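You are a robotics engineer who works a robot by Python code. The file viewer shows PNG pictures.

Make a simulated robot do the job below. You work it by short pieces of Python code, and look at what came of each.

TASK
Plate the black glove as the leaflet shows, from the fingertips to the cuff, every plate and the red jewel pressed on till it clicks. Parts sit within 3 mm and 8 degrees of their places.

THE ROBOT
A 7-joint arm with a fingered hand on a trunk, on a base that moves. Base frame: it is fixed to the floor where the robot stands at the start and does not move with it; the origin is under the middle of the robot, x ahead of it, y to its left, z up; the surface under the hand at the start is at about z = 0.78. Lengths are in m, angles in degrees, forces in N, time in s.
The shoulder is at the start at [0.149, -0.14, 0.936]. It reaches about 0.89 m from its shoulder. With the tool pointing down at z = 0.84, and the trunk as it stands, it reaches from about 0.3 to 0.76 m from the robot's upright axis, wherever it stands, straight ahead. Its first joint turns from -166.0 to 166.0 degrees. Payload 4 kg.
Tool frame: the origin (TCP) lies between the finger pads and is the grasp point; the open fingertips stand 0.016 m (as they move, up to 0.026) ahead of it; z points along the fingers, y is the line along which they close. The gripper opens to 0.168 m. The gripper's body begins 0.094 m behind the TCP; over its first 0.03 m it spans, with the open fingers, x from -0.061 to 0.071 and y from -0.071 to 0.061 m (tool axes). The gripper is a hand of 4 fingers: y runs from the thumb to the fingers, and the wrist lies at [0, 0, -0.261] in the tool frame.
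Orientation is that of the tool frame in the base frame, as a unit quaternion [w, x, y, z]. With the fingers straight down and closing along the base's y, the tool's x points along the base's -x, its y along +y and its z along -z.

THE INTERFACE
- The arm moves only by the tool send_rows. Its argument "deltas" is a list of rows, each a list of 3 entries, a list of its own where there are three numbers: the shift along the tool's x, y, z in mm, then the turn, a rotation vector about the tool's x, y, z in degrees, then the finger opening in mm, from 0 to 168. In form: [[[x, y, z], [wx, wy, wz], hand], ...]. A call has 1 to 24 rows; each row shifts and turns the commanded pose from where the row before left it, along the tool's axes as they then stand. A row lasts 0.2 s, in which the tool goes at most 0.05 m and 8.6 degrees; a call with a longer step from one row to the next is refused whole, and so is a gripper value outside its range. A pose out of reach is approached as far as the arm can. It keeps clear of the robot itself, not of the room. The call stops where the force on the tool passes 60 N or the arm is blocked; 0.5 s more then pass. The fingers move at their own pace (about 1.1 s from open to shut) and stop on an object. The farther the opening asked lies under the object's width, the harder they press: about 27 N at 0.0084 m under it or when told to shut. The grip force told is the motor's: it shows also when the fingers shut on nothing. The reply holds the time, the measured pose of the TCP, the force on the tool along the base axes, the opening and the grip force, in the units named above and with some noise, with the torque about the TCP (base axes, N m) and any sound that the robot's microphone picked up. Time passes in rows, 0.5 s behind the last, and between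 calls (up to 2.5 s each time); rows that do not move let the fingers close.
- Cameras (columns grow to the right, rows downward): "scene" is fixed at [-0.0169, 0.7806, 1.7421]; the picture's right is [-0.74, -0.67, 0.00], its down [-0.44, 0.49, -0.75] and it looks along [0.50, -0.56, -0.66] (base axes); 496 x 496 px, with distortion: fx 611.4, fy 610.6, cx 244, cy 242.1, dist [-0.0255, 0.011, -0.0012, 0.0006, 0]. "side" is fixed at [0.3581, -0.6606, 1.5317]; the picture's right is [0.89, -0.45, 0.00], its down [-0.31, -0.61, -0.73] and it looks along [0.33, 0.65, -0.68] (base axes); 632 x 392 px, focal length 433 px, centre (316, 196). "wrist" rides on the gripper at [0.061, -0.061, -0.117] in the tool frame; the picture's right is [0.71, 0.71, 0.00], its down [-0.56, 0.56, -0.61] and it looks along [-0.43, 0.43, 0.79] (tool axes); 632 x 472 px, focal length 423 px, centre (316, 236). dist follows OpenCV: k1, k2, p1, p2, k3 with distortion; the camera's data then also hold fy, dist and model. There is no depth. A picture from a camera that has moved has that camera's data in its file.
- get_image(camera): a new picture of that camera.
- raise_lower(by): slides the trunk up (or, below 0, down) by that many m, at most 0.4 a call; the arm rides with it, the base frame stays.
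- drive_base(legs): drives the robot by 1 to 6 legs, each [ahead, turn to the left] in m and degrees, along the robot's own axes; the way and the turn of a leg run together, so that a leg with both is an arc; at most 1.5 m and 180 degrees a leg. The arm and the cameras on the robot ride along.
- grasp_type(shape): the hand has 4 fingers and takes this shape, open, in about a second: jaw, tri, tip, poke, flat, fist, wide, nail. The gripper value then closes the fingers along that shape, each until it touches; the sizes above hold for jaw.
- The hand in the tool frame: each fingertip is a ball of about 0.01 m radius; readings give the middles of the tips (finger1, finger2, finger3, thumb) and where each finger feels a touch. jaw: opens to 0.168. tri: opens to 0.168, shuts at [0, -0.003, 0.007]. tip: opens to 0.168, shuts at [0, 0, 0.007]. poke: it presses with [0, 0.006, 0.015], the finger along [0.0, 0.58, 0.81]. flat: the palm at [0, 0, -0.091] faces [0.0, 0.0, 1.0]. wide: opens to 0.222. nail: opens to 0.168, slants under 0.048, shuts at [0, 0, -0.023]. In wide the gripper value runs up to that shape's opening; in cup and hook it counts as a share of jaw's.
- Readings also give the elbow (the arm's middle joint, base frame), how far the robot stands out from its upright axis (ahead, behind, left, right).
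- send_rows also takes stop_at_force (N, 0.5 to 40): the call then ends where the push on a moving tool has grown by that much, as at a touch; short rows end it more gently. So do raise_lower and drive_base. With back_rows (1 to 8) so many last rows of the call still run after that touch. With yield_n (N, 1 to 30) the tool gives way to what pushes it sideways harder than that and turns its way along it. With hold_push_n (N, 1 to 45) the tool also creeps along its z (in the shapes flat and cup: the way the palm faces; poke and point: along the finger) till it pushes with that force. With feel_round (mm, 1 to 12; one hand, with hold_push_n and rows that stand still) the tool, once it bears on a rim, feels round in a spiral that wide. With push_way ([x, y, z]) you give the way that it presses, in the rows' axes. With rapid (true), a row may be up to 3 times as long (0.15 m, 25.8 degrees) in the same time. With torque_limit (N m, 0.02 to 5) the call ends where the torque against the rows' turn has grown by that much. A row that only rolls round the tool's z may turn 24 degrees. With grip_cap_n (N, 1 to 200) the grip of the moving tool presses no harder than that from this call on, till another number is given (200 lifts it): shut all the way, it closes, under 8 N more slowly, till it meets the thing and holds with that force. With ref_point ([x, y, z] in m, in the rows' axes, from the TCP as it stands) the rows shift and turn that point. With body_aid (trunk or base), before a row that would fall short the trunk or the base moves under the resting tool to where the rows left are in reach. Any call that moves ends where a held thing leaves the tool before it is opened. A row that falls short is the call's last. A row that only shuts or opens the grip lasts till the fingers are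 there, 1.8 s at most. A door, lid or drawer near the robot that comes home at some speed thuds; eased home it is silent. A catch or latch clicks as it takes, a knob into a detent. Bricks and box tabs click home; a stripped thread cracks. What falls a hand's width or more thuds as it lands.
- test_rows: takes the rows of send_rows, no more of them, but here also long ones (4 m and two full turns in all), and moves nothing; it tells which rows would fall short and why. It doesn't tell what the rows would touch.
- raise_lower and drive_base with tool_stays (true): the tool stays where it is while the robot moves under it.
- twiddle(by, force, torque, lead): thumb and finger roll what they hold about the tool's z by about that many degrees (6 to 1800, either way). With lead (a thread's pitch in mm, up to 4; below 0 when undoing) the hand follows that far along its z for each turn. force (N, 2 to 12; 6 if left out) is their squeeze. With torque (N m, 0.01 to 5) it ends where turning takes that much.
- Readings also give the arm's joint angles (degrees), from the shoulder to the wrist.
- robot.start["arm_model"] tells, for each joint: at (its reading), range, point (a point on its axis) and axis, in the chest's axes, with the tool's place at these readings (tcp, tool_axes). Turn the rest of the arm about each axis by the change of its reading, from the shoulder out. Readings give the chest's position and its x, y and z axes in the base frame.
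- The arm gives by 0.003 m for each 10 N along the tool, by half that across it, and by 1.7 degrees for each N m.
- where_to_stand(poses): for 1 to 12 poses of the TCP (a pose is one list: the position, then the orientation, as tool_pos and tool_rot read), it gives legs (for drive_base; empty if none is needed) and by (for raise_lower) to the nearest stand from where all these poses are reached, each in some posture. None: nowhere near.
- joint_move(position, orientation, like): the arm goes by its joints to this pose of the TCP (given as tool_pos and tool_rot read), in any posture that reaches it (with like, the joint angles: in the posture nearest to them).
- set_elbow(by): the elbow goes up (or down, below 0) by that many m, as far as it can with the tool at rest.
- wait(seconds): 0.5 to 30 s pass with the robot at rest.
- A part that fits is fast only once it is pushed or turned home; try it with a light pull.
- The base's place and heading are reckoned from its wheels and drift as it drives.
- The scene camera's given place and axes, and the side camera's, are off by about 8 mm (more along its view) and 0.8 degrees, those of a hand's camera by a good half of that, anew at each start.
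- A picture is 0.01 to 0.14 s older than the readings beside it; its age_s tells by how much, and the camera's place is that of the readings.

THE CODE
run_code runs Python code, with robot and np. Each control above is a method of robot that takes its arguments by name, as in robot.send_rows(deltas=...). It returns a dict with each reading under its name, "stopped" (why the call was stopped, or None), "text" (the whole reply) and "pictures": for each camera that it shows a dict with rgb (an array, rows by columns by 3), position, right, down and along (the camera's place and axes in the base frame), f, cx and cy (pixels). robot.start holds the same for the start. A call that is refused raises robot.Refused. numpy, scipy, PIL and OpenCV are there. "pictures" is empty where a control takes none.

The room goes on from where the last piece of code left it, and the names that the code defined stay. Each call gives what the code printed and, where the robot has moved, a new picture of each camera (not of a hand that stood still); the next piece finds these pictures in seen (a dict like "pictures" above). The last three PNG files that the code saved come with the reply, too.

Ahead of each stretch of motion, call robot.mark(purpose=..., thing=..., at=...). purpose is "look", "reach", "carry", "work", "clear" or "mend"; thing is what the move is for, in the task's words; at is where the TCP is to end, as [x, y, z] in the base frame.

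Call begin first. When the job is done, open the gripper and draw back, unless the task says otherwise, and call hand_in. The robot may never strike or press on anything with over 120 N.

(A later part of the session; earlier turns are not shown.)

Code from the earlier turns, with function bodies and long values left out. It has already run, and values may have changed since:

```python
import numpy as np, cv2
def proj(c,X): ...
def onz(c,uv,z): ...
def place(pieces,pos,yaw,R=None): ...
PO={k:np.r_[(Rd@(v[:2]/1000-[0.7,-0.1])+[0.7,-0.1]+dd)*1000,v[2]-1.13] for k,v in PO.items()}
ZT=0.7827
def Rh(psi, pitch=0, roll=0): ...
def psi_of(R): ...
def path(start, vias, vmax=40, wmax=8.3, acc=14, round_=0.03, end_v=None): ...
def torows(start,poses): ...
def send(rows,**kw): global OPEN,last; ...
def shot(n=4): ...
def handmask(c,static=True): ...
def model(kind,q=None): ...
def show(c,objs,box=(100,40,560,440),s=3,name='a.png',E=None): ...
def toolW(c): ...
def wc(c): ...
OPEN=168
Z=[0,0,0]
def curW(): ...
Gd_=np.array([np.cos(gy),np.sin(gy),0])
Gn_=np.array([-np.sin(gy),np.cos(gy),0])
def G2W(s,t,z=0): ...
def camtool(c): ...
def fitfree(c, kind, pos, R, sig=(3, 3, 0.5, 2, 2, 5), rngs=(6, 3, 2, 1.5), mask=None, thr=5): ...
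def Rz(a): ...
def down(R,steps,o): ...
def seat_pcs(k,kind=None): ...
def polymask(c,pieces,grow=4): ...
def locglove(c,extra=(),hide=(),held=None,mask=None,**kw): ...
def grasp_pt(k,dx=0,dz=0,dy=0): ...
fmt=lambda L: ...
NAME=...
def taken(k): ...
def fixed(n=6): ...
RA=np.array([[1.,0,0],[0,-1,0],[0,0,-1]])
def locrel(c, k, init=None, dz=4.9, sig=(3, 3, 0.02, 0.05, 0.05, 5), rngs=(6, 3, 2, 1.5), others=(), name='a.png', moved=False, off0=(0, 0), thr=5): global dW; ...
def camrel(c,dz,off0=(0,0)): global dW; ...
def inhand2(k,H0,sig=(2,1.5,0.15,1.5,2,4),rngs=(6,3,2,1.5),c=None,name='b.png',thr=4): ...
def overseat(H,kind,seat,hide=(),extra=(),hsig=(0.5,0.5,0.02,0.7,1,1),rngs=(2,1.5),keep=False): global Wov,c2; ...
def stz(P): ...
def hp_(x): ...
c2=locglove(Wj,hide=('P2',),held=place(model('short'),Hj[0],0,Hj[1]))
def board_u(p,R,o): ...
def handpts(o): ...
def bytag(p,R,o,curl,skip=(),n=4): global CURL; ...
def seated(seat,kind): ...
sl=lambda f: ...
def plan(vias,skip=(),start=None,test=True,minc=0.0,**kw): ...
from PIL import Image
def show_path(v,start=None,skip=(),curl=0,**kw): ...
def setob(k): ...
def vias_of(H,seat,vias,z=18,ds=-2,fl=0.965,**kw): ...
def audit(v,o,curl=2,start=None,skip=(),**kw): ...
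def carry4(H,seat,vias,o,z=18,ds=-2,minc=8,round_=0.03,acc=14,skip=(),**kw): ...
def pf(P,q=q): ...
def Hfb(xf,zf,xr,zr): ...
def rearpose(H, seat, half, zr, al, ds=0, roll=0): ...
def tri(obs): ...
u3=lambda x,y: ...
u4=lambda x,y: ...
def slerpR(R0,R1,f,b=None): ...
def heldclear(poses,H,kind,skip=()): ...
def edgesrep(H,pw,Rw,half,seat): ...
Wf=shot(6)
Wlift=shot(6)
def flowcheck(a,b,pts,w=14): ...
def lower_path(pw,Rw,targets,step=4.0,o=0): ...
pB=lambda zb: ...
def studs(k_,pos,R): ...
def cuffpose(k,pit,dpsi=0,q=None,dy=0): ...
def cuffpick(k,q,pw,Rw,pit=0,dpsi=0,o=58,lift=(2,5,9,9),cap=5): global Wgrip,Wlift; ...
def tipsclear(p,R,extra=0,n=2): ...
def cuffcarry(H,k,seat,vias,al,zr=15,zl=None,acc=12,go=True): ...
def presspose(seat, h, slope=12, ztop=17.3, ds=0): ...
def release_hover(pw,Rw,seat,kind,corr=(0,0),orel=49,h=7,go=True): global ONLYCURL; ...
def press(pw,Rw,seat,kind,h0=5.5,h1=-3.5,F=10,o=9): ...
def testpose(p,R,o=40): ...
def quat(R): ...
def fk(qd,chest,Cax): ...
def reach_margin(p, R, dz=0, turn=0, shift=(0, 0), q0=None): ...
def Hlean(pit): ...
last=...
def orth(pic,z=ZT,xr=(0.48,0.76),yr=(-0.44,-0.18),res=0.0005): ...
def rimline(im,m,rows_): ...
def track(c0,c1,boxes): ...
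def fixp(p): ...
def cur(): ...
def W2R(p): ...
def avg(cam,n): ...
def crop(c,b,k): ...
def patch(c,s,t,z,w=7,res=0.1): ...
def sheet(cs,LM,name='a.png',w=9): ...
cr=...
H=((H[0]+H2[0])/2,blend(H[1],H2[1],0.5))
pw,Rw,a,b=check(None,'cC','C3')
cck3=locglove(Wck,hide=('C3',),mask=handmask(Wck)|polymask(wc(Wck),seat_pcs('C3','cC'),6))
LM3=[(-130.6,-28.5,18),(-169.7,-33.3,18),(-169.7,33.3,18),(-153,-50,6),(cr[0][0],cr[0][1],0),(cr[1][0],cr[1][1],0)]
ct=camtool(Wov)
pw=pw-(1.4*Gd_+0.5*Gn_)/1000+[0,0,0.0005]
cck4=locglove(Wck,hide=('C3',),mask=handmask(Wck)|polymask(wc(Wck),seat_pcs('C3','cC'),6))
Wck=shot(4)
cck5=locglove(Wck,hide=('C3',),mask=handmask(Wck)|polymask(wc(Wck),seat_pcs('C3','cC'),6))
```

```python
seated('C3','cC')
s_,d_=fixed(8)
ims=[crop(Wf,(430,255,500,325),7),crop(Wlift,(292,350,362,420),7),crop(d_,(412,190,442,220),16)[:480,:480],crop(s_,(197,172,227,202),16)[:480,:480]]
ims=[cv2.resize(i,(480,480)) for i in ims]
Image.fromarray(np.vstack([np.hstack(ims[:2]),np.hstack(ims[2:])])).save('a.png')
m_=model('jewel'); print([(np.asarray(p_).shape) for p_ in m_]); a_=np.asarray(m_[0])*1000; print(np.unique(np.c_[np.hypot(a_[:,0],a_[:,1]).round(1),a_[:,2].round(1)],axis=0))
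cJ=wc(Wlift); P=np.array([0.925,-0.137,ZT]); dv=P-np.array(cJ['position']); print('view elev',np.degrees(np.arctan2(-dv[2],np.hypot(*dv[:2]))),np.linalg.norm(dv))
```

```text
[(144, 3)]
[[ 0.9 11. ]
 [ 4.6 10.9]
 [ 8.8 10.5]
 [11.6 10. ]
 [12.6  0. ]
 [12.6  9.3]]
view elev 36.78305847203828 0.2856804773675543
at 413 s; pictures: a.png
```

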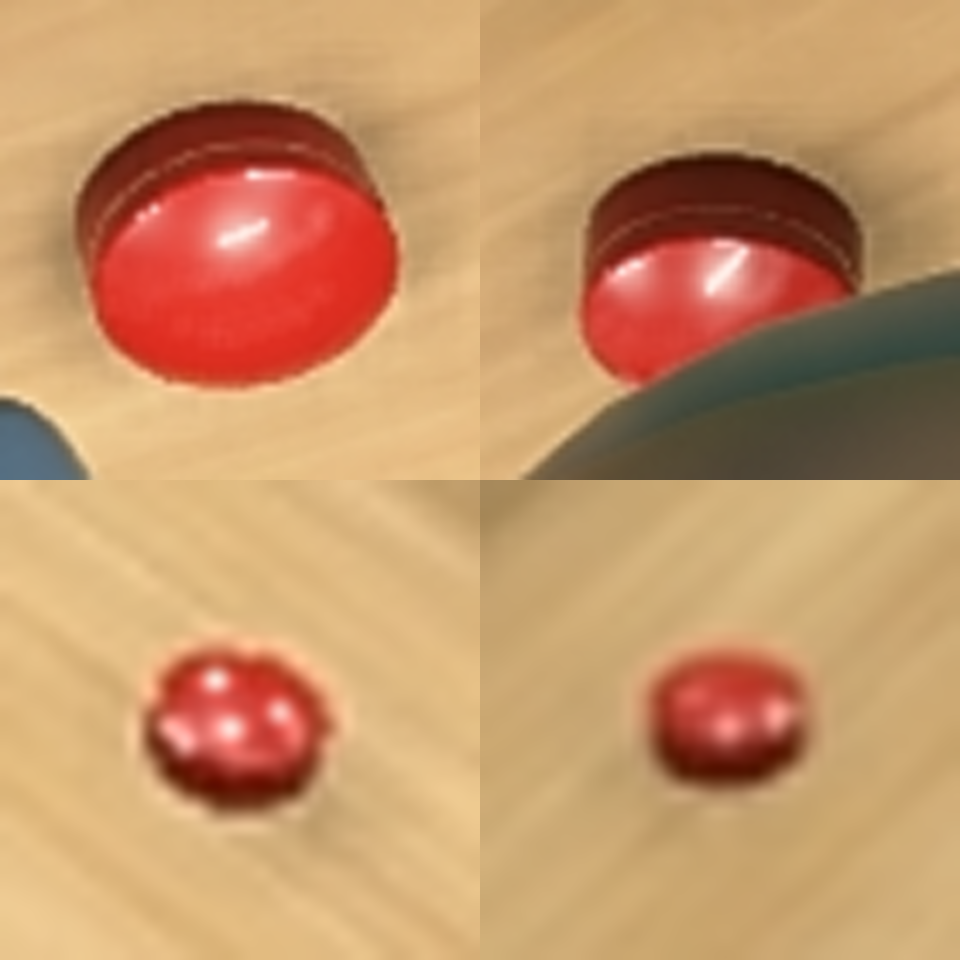

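```python
PO['Jw']=np.array([925,-137,0.]); setob('Jw'); ONLYCURL=False
p0,R0=curW(); R1=Rh(135); to=grasp_pt('Jw',0,16)
v=[(p0+[0,0,0.016],R0,20),(np.array([0.598,0.30,0.874]),slerpR(R0,R1,0.15),30),(np.array([0.69,0.05,0.872]),slerpR(R0,R1,0.8),40),(np.array([0.80,-0.085,0.848]),R1,40),(to+[-0.015,0.005,0.008],R1,40),(to,R1,40)]
poses,m=audit(v,0,curl=0,start=(p0,R0,12),acc=14,round_=0.025,wmax=8.5)
print([min(x for x in bytag(p_,R_,o_,0,n=40) if x[1]=='leaflet')[0] for p_,R_,o_ in poses])
print(fmt(bytag(grasp_pt('Jw'),R1,25,2,skip=('Jw',),n=5)))
```

```text
[581. 361. 852.] 191.7 [(6.1, 'onC3', 'tip-'), (16.2, 'onC2', 'tip-'), (21.2, 'glove', 'tip+')]
[586. 344. 863.] 189.4 [(14.4, 'onC3', 'tip+'), (21.9, 'onC2', 'tip-'), (27.2, 'ribs', 'tip+')]
[595. 310. 871.] 184.7 [(16.5, 'onC3', 'tip+'), (23.7, 'onC2', 'tip+'), (30.3, 'onC1', 'tip-')]
[607. 275. 874.] 179.5 [(19.6, 'onC2', 'tip+'), (25.4, 'onB', 'tip-'), (28.4, 'onC1', 'tip+')]
[620. 239. 874.] 174.2 [(20.9, 'onC1', 'tip+'), (25.6, 'onB', 'tip+'), (32.8, 'onK', 'tip-')]
[634. 203. 873.] 169.0 [(22.6, 'onB', 'tip+'), (26.9, 'onK', 'tip-'), (37.5, 'onR3', 'tip-')]
[647. 168. 873.] 163.7 [(23.8, 'onK', 'tip+'), (25.6, 'onB', 'tip+'), (30.2, 'onR3', 'tip-')]
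[660. 132. 873.] 158.4 [(25.2, 'onP3', 'tip+'), (29.2, 'onR2', 'tip-'), (31.7, 'onK', 'tip+')]
[673.  96. 872.] 153.2 [(24.7, 'onP2', 'tip+'), (30.9, 'onP1', 'tip+'), (33.6, 'onP3', 'tip+')]
[687.  61. 872.] 147.9 [(33.8, 'onP1', 'tip+'), (43.0, 'onP2', 'tip+'), (43.9, 'ribs', 'tip+')]
[707.  29. 868.] 144.6 [(41.8, 'onM2', 'idle+'), (46.4, 'onI2', 'idle+'), (48.7, 'onM1', 'idle+')]
[731.   0. 863.] 142.1 [(42.0, 'onM1', 'idle+'), (42.9, 'onM2', 'idle+'), (44.8, 'onR1', 'idle+')]
[754. -29. 858.] 139.7 [(45.1, 'onR1', 'idle+'), (51.7, 'onM1', 'idle+'), (53.0, 'glove', 'idle+')]
[778. -58. 853.] 137.2 [(62.3, 'onR1', 'idle+'), (66.9, 'glove', 'idle+'), (68.8, 'rim', 'idle+')]
[805. -85. 847.] 135.0 [(62.6, 'rim', 'idle+'), (66.7, 'Jw', 'idle-'), (67.4, 'tray', 'idle+')]
[ 838. -101.  839.] 135.0 [(59.7, 'tray', 'idle+'), (61.4, 'rim', 'idle+'), (62.1, 'Jw', 'idle-')]
[ 872. -116.  831.] 135.0 [(42.7, 'Jw', 'tip+'), (48.7, 'shelf', 'body-'), (51.7, 'tray', 'idle+')]
[ 902. -129.  824.] 135.0 [(21.6, 'Jw', 'tip+'), (36.2, 'shelf', 'body-'), (44.7, 'tray', 'idle+')]
[ 919. -135.  817.] 135.0 [(15.0, 'Jw', 'tip+'), (35.3, 'shelf', 'body-'), (37.9, 'tray', 'idle+')]
[ 925. -137.  814.] 135.0 [(14.2, 'Jw', 'tip+'), (34.9, 'tray', 'idle+'), (36.7, 'shelf', 'body-')]
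[97.1, 100.7, 101.5, 99.2, 95.4, 92.4, 90.1, 88.6, 89.9, 107.7, 120.7, 104.1, 93.4, 97.3, 110.8, 121.9, 113.2, 112.3, 113.7, 114.4]
[(3.3, 'tray', 'idle+'), (24.3, 'rimb', 'idle-'), (45.1, 'backboard', 'idle-'), (52.3, 'shelf', 'body-'), (74.2, 'rim', 'idle+')]
at 413 s; pictures: none, as the robot has not moved
```

```python
pc=p0-[0,0,0.002]; p0b=p0+[0,0,0.003]
v[0]=(p0+[0,0,0.018],R0,20)
rows=torows((pc,R0),[(p0b,R0,9)])+plan(v,start=(p0b,R0,12),acc=14,round_=0.025,wmax=8.5,minc=4)
robot.mark(purpose='reach',thing=NAME['jewel'],at=W2R(grasp_pt('Jw')).tolist())
send(rows); Wn=shot(6)
q,pw,Rw=locrel(Wn,'Jw',dz=4.5,name=None,sig=(4,4,0.02,0.05,0.05,0.1),rngs=(12,6,3,2,1.5)); cc=camrel(Wn,4.5); q[2]=0
show(cc,[place(model('jewel'),np.r_[q[:2]/1000,ZT],0,Rz(0))],(220,90,420,290),6,'a.png')
print(last['fingertips'])
```

```text
20 rows, clearance (np.float64(8.9), 'onC3', 'tip', 0)
every row is in reach
t 417.4 pos [ 925.6 -144.5  815.6] psi 135.0 z [-0.008  0.001 -1.   ] F [0.1, -0.1, -0.2] w 38.7 gf 0.1 q [36.4, -36.7, 75.3, 15.2, -47.0, 89.8, 10.7] stop None {"joints allow a turn about the tool's z of": [280.0, -200.0], 'stops so far': '1, the hardest at 71 N'}
Jw [ 925.1 -138.9    0. ] diff [ 0.1 -1.9  0. ] err 0.32 130
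tool [ 925.1 -136.6  809.7] 135.4 [-0.007  0.001 -1.   ]
[[0.124, 0.0004, -0.0127], [-0.0001, 0.029, 0.0065], [-0.124, -0.0002, -0.0129], [0.0, -0.03, 0.006]]
at 417 s; pictures: scene, wrist, side, a.png
```

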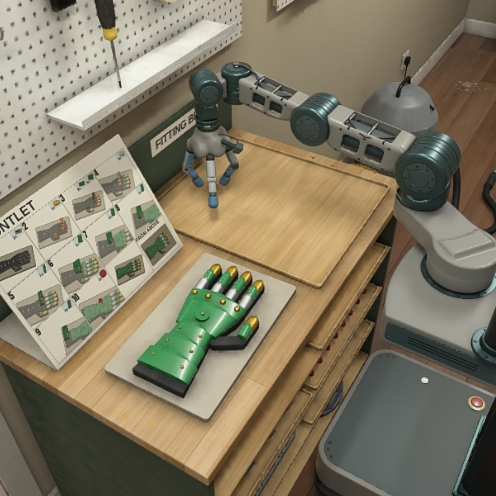

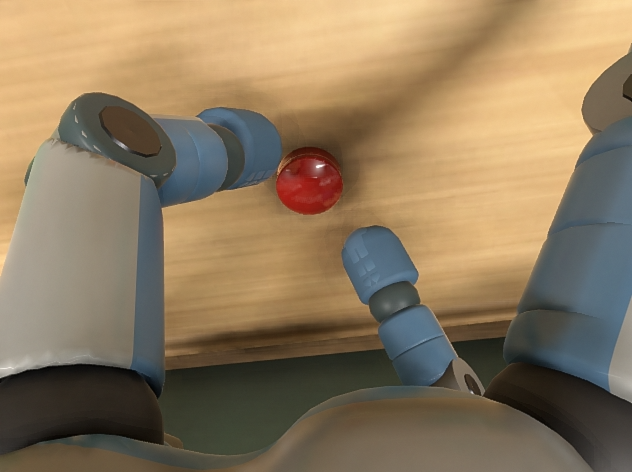

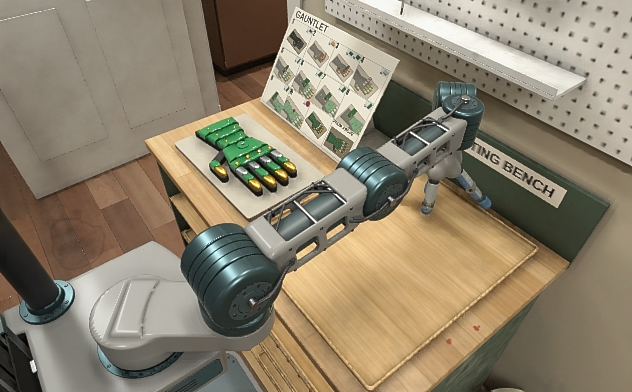

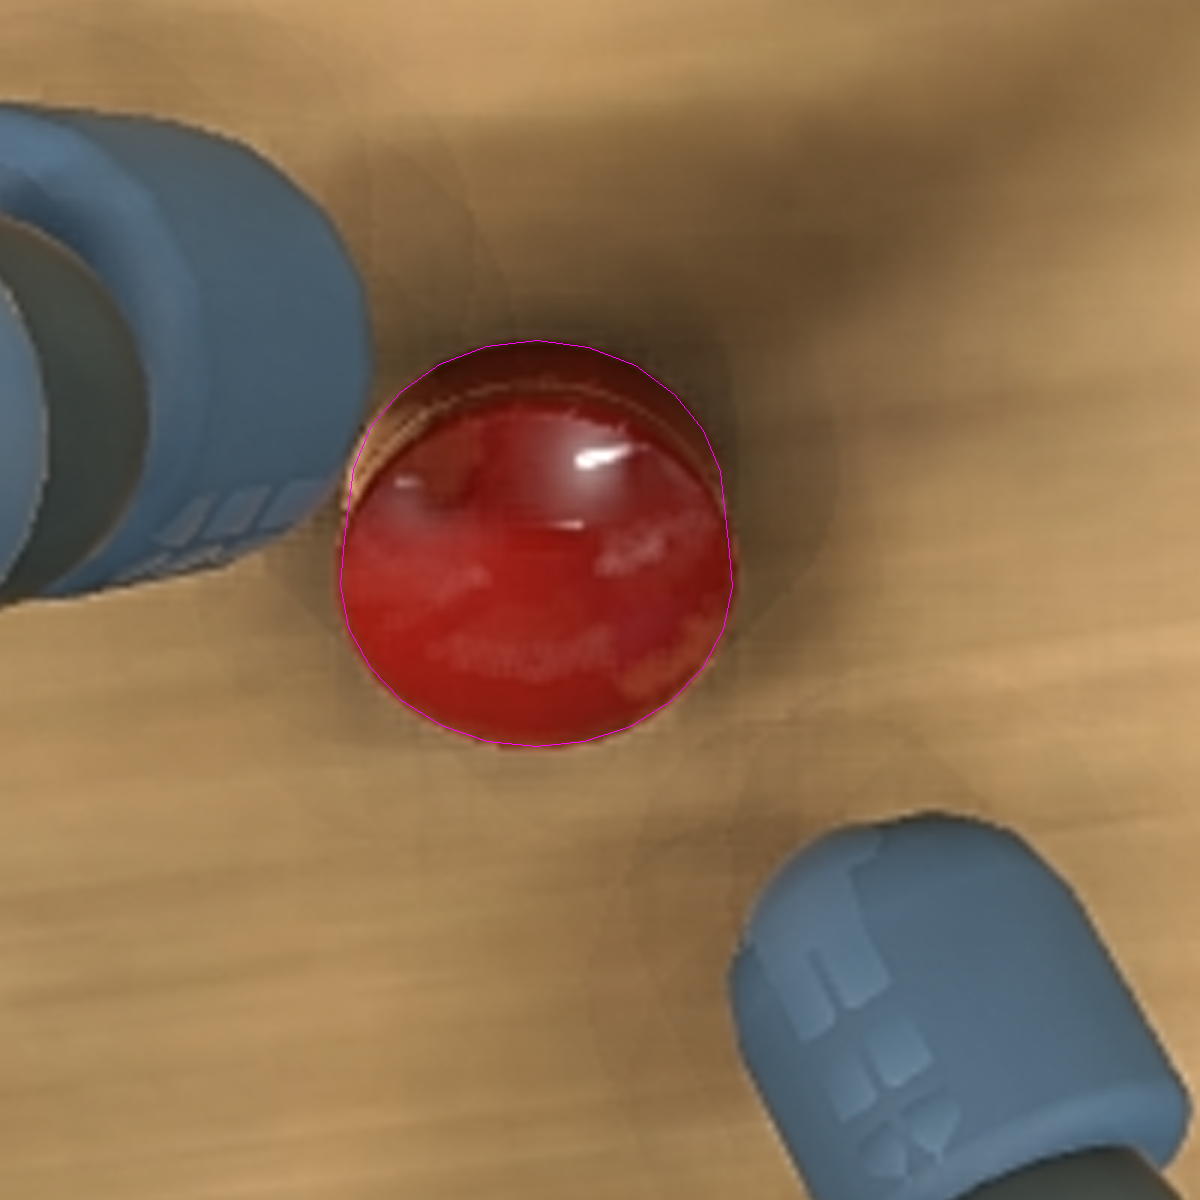

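```python
q,pw,Rw=locrel(Wn,'Jw',dz=5.3,name=None,sig=(4,4,0.02,0.05,0.05,0.1)); q[2]=0; PO['Jw']=q; setob('Jw')
R1=Rh(135.4); g=grasp_pt('Jw')
poses=lower_path(pw,Rw,[(g+[0,0,0.006],R1),(g+[0,0,0.002],R1)],6.0,o=37); poses[-1]=(poses[-1][0],R1,34)
robot.mark(purpose='reach',thing=NAME['jewel'],at=W2R(g).tolist())
send(torows((pw,Rw),poses),stop_at_force=8)
Wn2=shot(4); q2,pw,Rw=locrel(Wn2,'Jw',dz=5.3,name=None,sig=(4,4,0.02,0.05,0.05,0.1)); d_=Rw.T@(np.r_[q2[:2]/1000,ZT]-pw)*1000; print(d_)
if not last['stopped']:
    way=[round(float(x),4) for x in R1.T@np.array([0,0,-1.])]
    send([[[float(np.clip(d_[0],-2,2)),float(np.clip(d_[1],-2,2)),0],Z,34]]+[[Z,Z,34]]*2+[[Z,Z,0]]*2,hold_push_n=3,grip_cap_n=5,push_way=way); print(last['fingertips'])
    Wgrip=shot(3); Hj=(np.array([0,0,0.0157]),RA); H0=inhand2('Jw',Hj,sig=(2,2,0.02,0.01,0.3,0.3),rngs=(6,3,2,1.5),name=None,c=Wgrip)
    if not last['stopped'] and last['touch'][1] is not None and last['touch'][3] is not None:
        robot.mark(purpose='carry',thing=NAME['jewel'],at=(np.array(last['tool_pos'])+[0,0,0.016]).tolist())
        send(down(R1,[-2,-6,-8],0)); print(last['fingertips']); Wlift=shot(6)
        H=inhand2('Jw',H0,sig=(2,2,0.02,0.01,0.3,0.3),rngs=(6,3,2,1.5),name=None,c=Wlift)
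        Image.fromarray(np.hstack([crop(c,(240,130,400,300),4) for c in (Wgrip,Wlift)])).save('a.png')
        show(camtool(Wlift),[place(model('jewel'),H[0],0,H[1])],(240,130,400,290),6,'b.png')
```

```text
Jw [ 924.6 -138.9    0. ] diff [-0.4 -1.9  0. ] err 0.19 130
tool [ 925.1 -136.6  808.9] 135.4 [-0.007  0.001 -1.   ]
t 418.3 pos [ 926.6 -145.9  806.8] psi 135.0 z [ 0.004  0.    -1.   ] F [0.6, 0.1, 0.4] w 34.1 gf 0.1 q [38.1, -38.6, 78.1, 11.5, -48.0, 90.1, 11.9] stop None {"joints allow a turn about the tool's z of": [280.0, -200.0], 'stops so far': '1, the hardest at 71 N'}
Jw [ 925.2 -139.2   -0. ] diff [ 0.6 -0.3 -0. ] err 0.41 134
tool [ 925.6 -139.   801.8] 135.4 [ 0.008  0.001 -1.   ]
[ 0.2329 -0.4788 19.0896]
t 420.5 pos [ 926.2 -146.9  802.4] psi 135.1 z [ 0.007  0.001 -1.   ] F [-0.1, -0.3, 2.5] w 20.9 gf 5.2 q [38.4, -38.9, 78.8, 10.8, -48.2, 90.0, 12.1] stop None {'mean force': [-0.01, 0.04, 1.91], 'touch': [None, [0.0009, 0.0147, 0.0109], None, [-0.001, -0.0127, 0.0087]], "joints allow a turn about the tool's z of": [280.0, -200.0], 'stops so far': '1, the hardest at 71 N'}
[[0.1095, -0.0003, -0.001], [0.0, 0.0197, 0.0069], [-0.1091, 0.0002, -0.0012], [0.0001, -0.0192, 0.0059]]
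in hand [-0.05  0.75 15.7 ] [179.99   0.03  -0.  ] [-0.01  0.03 -0.  ] err 0.28 95
t 421.6 pos [ 925.5 -146.9  818.2] psi 134.8 z [ 0.004 -0.002 -1.   ] F [-0.6, -0.3, 0.2] w 20.8 gf 5.2 q [37.8, -38.3, 75.6, 14.0, -47.8, 90.1, 11.6] stop None {'touch': [None, [0.0014, 0.0128, 0.0089], None, [-0.0018, -0.0119, 0.0085]], "joints allow a turn about the tool's z of": [280.0, -200.0], 'stops so far': '1, the hardest at 71 N'}
[[0.1022, -0.0004, 0.0034], [0.0, 0.0197, 0.0069], [-0.1032, -0.0009, 0.0015], [-0.0007, -0.0188, 0.0067]]
in hand [ 0.12  0.54 15.7 ] [179.99   0.06  -0.  ] [-0.01  0.06 -0.  ] err 0.29 94
at 422 s; pictures: scene, wrist, side, a.png, b.png
```

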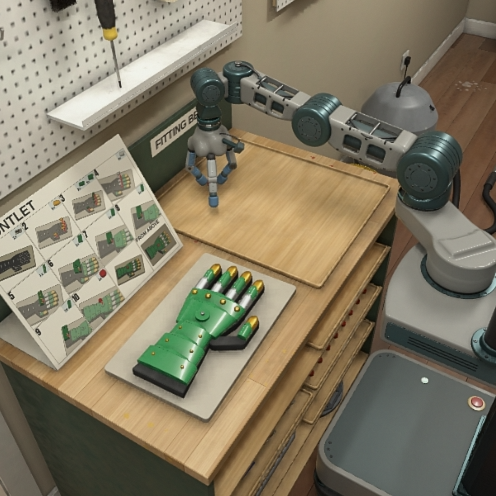

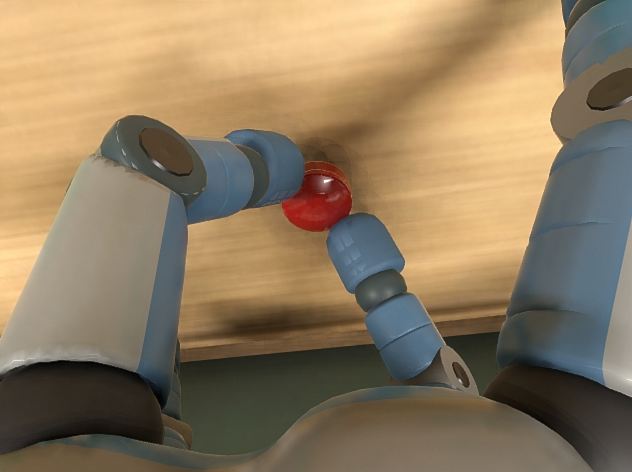

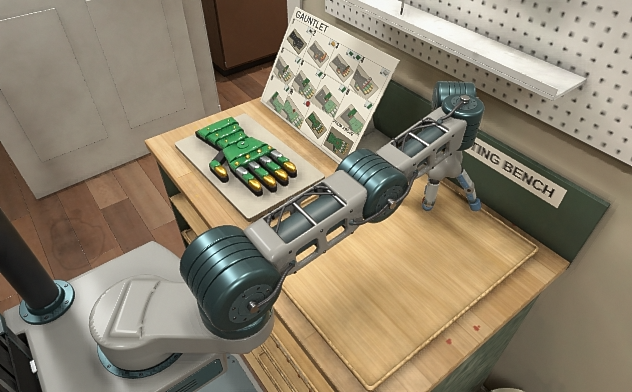

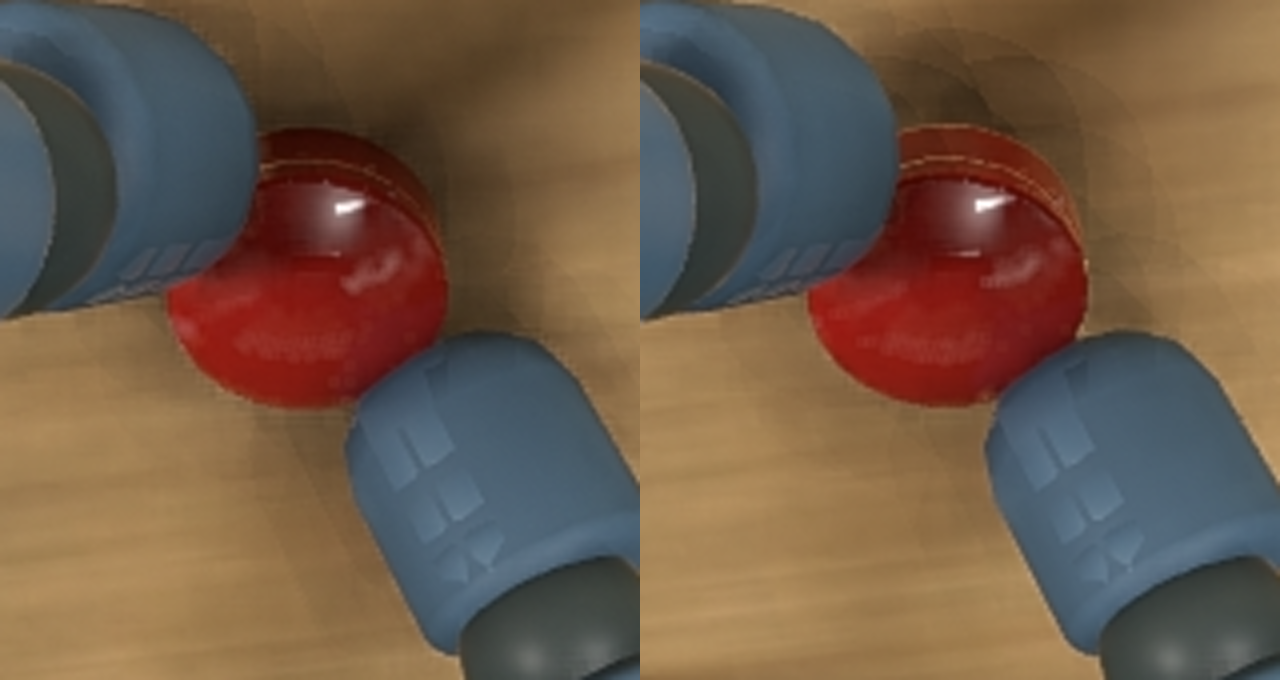

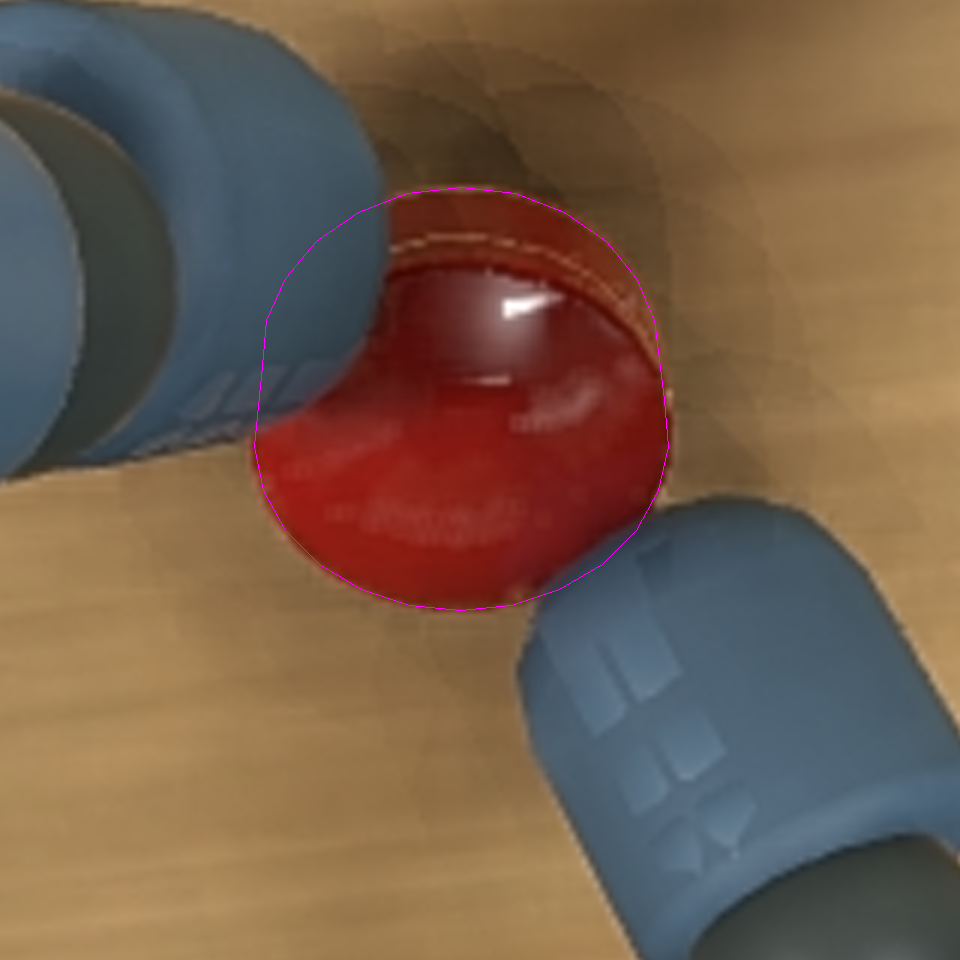

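```python
last=robot.wait(seconds=1.5); print(last['grip_width'],last['touch'],last['fingertips'])
Wl2=shot(6); H2=inhand2('Jw',H,sig=(2,2,0.02,0.01,0.3,0.3),rngs=(2,1.5),name=None,c=Wl2)
print(flowcheck(Wlift,Wl2,[(327,181),(318,170),(305,226)],6),flowcheck(Wgrip,Wlift,[(327,181),(318,170),(305,226),(345,240),(285,180)],6))
```

```text
0.0208 [None, [0.0007, 0.0126, 0.0089], None, [-0.0016, -0.012, 0.0086]] [[0.1022, -0.0004, 0.0034], [0.0, 0.0197, 0.0069], [-0.1032, -0.0009, 0.0015], [-0.0007, -0.0188, 0.0067]]
in hand [ 0.11  0.53 15.7 ] [180.     0.09  -0.  ] [-0.    0.09 -0.  ] err 0.29 94
[[-0.01  0.02]
 [ 0.08  0.04]
 [-0.28 -0.02]] [[ 0.13 -0.77]
 [-0.81 -1.3 ]
 [-0.95 -0.61]
 [-0.08 -0.18]
 [ 0.47  1.87]]
at 423 s; pictures: scene, wrist, side
```

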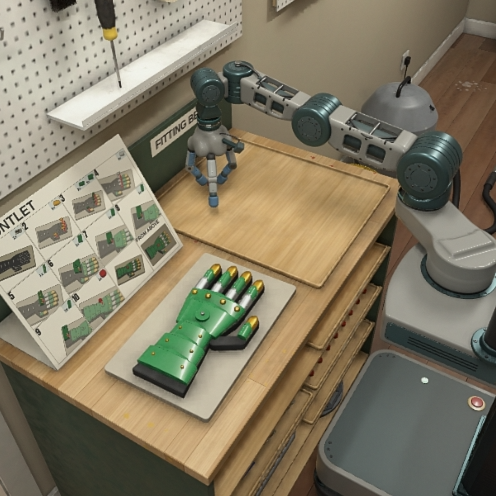

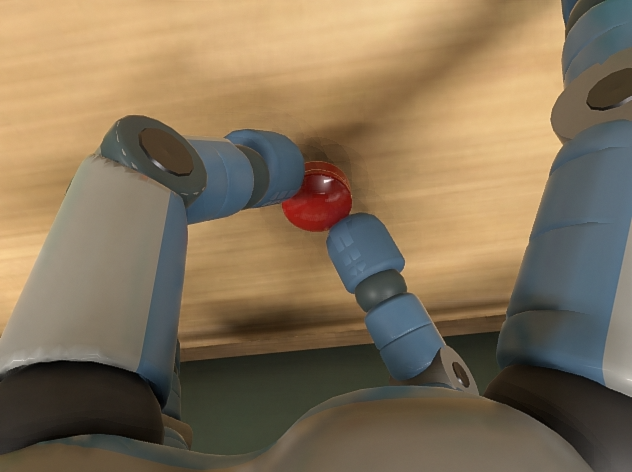

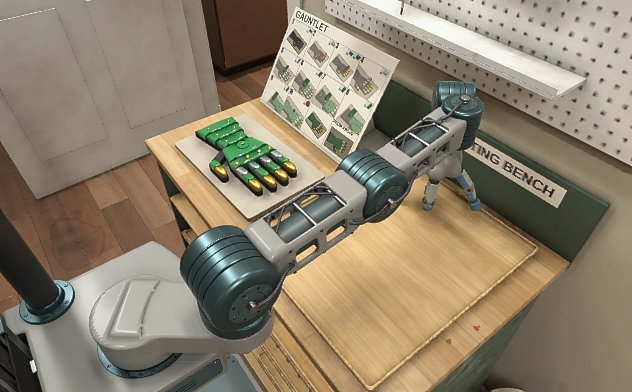

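```python
H=H2; taken('Jw'); ONLYCURL=True
p0,R0=curW(); R1=Rh(135.4); pj=lambda zb:G2W(-45,0,zb)-R1@H[0]; p1=pj(37.6)
print(fmt(bytag(pj(23),R1,23,2,n=5)))
v=[(np.array([0.89,-0.128,0.824]),R1,0),(np.array([0.79,-0.07,0.846]),R1,0),(np.array([0.69,0.06,0.869]),R1,0),(np.r_[p1[:2]+[0.006,-0.013],0.872],R1,0),(p1,R1,0)]
st=(*curW(),OPEN); poses=path(st,v,acc=12,round_=0.025,wmax=8.5)
ms=[bytag(p_,R_,23,2,n=1)[0] for p_,R_,_ in poses]; hc=heldclear(poses,H,'jewel'); print(fmt(ms),hc)
print([min(x for x in bytag(p_,R_,23,2,n=40) if x[1]=='leaflet')[0] for p_,R_,o_ in poses])
rows=torows(st,poses); t=robot.test_rows(deltas=rows)['text'].split('\n')[0]; print(len(rows),t); assert 'every row' in t and min(ms)[0]>6 and min(hc)[0]>6
robot.mark(purpose='carry',thing=NAME['jewel'],at=W2R(p1).tolist())
send(rows); print(last['fingertips'])
def overpin(H):
    global Wov,c2
    Wov=shot(6); ct=camtool(Wov); a,b,E,p,e=fitfree(ct,'jewel',*H,sig=(0.7,0.7,0.02,0.01,0.3,0.3),rngs=(2,1.5)); print('in hand',(a*1000).round(2),round(e,2))
    c2=locglove(Wov,hide=(),held=place(model('jewel'),a,0,b)); pw,Rw=toolW(c2); print('jewel base at',np.array(stz(pw+Rw@a)).round(2),'tilt',(Rw[:,2]*57.3).round(2),'dW',((cur()[0]-pw)*1000).round(1))
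    th=np.linspace(0,2*np.pi,60); ring=lambda r,z:G2W(-45,0,z)+r/1000*np.c_[np.cos(th),np.sin(th),0*th]
    im=crop(c2,(220,60,440,280),5).copy()
    for r,z in ((15.5,23),(4,27.6)):
        for u in proj(c2,ring(r,z)): cv2.circle(im,(int((u[0]-220+0.5)*5),int((u[1]-60+0.5)*5)),1,(255,0,255),-1)
    Image.fromarray(im).save('a.png'); show(c2,c2['objs'],(100,0,560,420),2.6,'b.png',c2['E']); return (a,b),pw,Rw
if not last['stopped']: H2,pw,Rw=overpin(H)
```

```text
[(1.5, 'onB', 'tip+'), (9.2, 'onP3', 'idle-'), (9.3, 'onC1', 'tip+'), (17.0, 'onP2', 'idle-'), (17.5, 'onK', 'tip-')]
[(20.3, 'tray', 'idle+'), (26.1, 'tray', 'idle+'), (33.1, 'tray', 'idle+'), (40.6, 'tray', 'idle+'), (45.8, 'rim', 'idle+'), (49.2, 'rim', 'idle+'), (33.1, 'onR1', 'idle+'), (23.1, 'onR1', 'idle+'), (27.3, 'onM2', 'idle+'), (27.6, 'onM3', 'idle+'), (21.7, 'onK', 'idle+'), (27.3, 'onK', 'tip+'), (21.6, 'onK', 'tip-'), (20.4, 'onB', 'tip-'), (17.4, 'onB', 'tip+'), (15.2, 'onB', 'tip+')] [(90.5, 'rimb'), (108.5, 'rimb'), (134.7, 'rimb'), (119.6, 'rim'), (98.2, 'rim'), (74.3, 'rim'), (56.6, 'rim'), (56.6, 'rim'), (48.9, 'onP1'), (30.7, 'onP1'), (24.2, 'onR2'), (24.7, 'onR3'), (19.0, 'onK'), (17.9, 'onB'), (12.4, 'onB'), (10.0, 'onB')]
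[127.8, 123.4, 115.9, 114.8, 108.0, 97.5, 94.4, 105.1, 123.6, 118.4, 116.9, 125.1, 135.1, 146.3, 148.6, 148.6]
16 every row is in reach
t 426.7 pos [609.6 227.1 872.3] psi 135.0 z [-0.003 -0.001 -1.   ] F [0.2, 0.2, -0.8] w 20.8 gf 5.0 q [31.1, -87.3, 63.1, 27.1, -33.6, 89.9, 53.3] stop None {'touch': [None, [0.0013, 0.0133, 0.0087], None, [-0.0012, -0.0118, 0.0095]], "joints allow a turn about the tool's z of": [220.0, -270.0], 'stops so far': '1, the hardest at 71 N'}
[[0.1022, -0.0004, 0.0034], [0.0, 0.0197, 0.0069], [-0.1032, -0.0009, 0.0015], [0.0001, -0.019, 0.0062]]
in hand [ 0.04  0.67 15.7 ] 0.3
located: shift [-0.66  0.33 -0.45] [-0.28 -0.13  0.18] n 348 med 0.65
jewel base at [[-46.7  -0.   38.1]] tilt [  0.09  -0.36 -57.3 ] dW [ 1.1 -0.4  6.2]
at 427 s; pictures: scene, wrist, side, a.png, b.png
```

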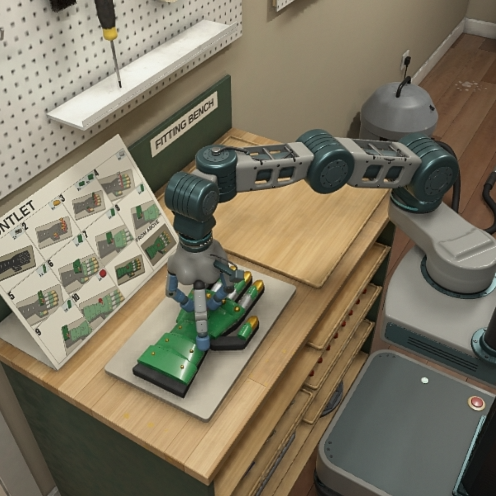

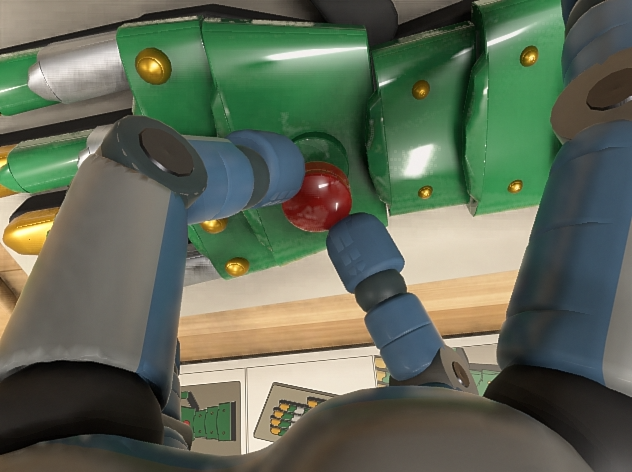

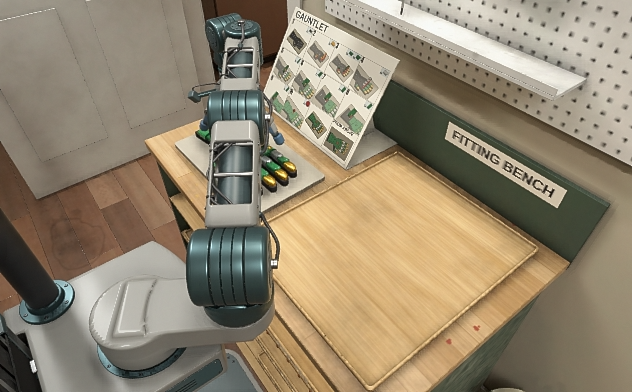

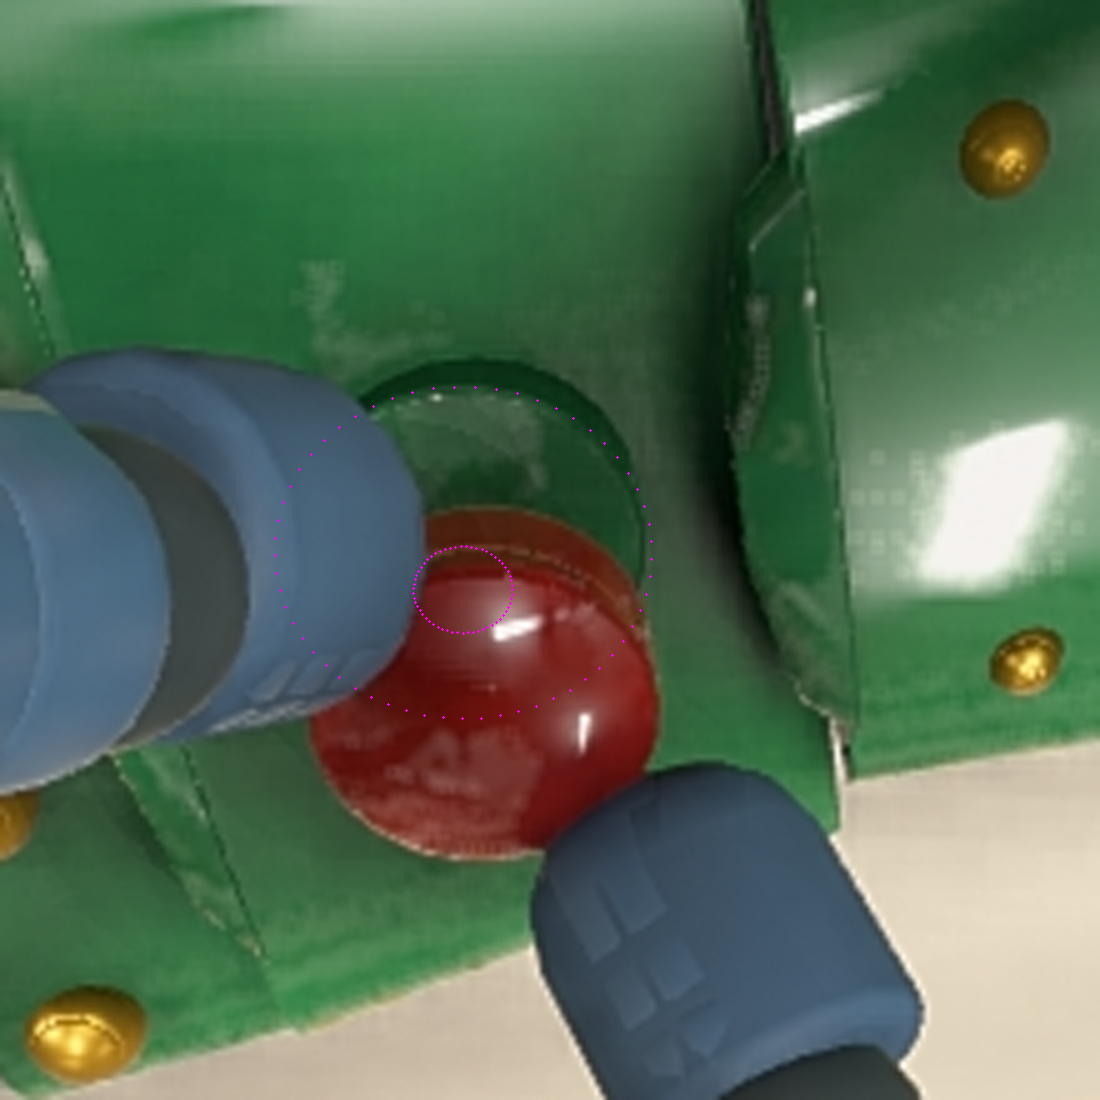

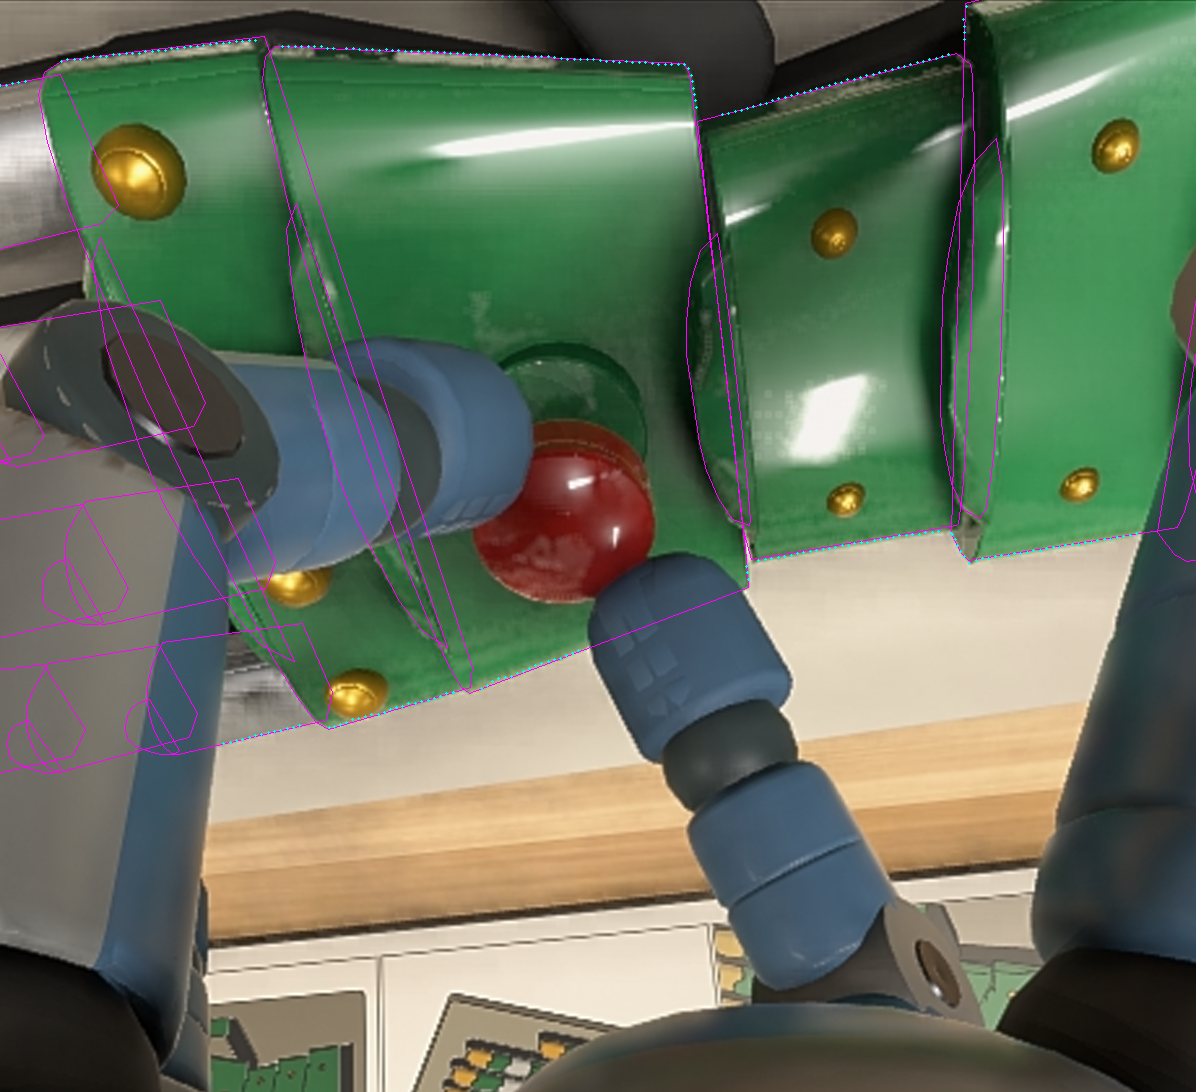

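```python
H=H2; R1=Rh(psi_of(Rw)%360); pj=lambda zb:G2W(-45,0,zb)-R1@H[0]
robot.mark(purpose='carry',thing=NAME['jewel'],at=W2R(pj(23)).tolist())
send(torows((pw,Rw),lower_path(pw,Rw,[(pj(33),R1),(pj(29.8),R1)],5.5)))
H2,pw,Rw=overpin(H)
```

```text
t 427.4 pos [610.2 225.3 863.3] psi 134.8 z [-0.001  0.009 -1.   ] F [0.2, -0.4, 0.2] w 20.8 gf 5.0 q [33.7, -89.6, 65.4, 24.5, -34.4, 89.5, 53.8] stop None {'touch': [None, [0.0006, 0.0129, 0.0084], None, [-0.001, -0.0118, 0.0091]], "joints allow a turn about the tool's z of": [140.0, -270.0], 'stops so far': '1, the hardest at 71 N'}
in hand [ 0.08  0.65 15.69] 0.39
located: shift [-1.61  0.13 -0.03] [-0.29 -0.13  0.06] n 335 med 0.7
jewel base at [[-45.   -0.1  29.4]] tilt [  0.17   0.35 -57.3 ] dW [ 1.3 -0.2  5.9]
at 427 s; pictures: scene, wrist, side, a.png, b.png
```

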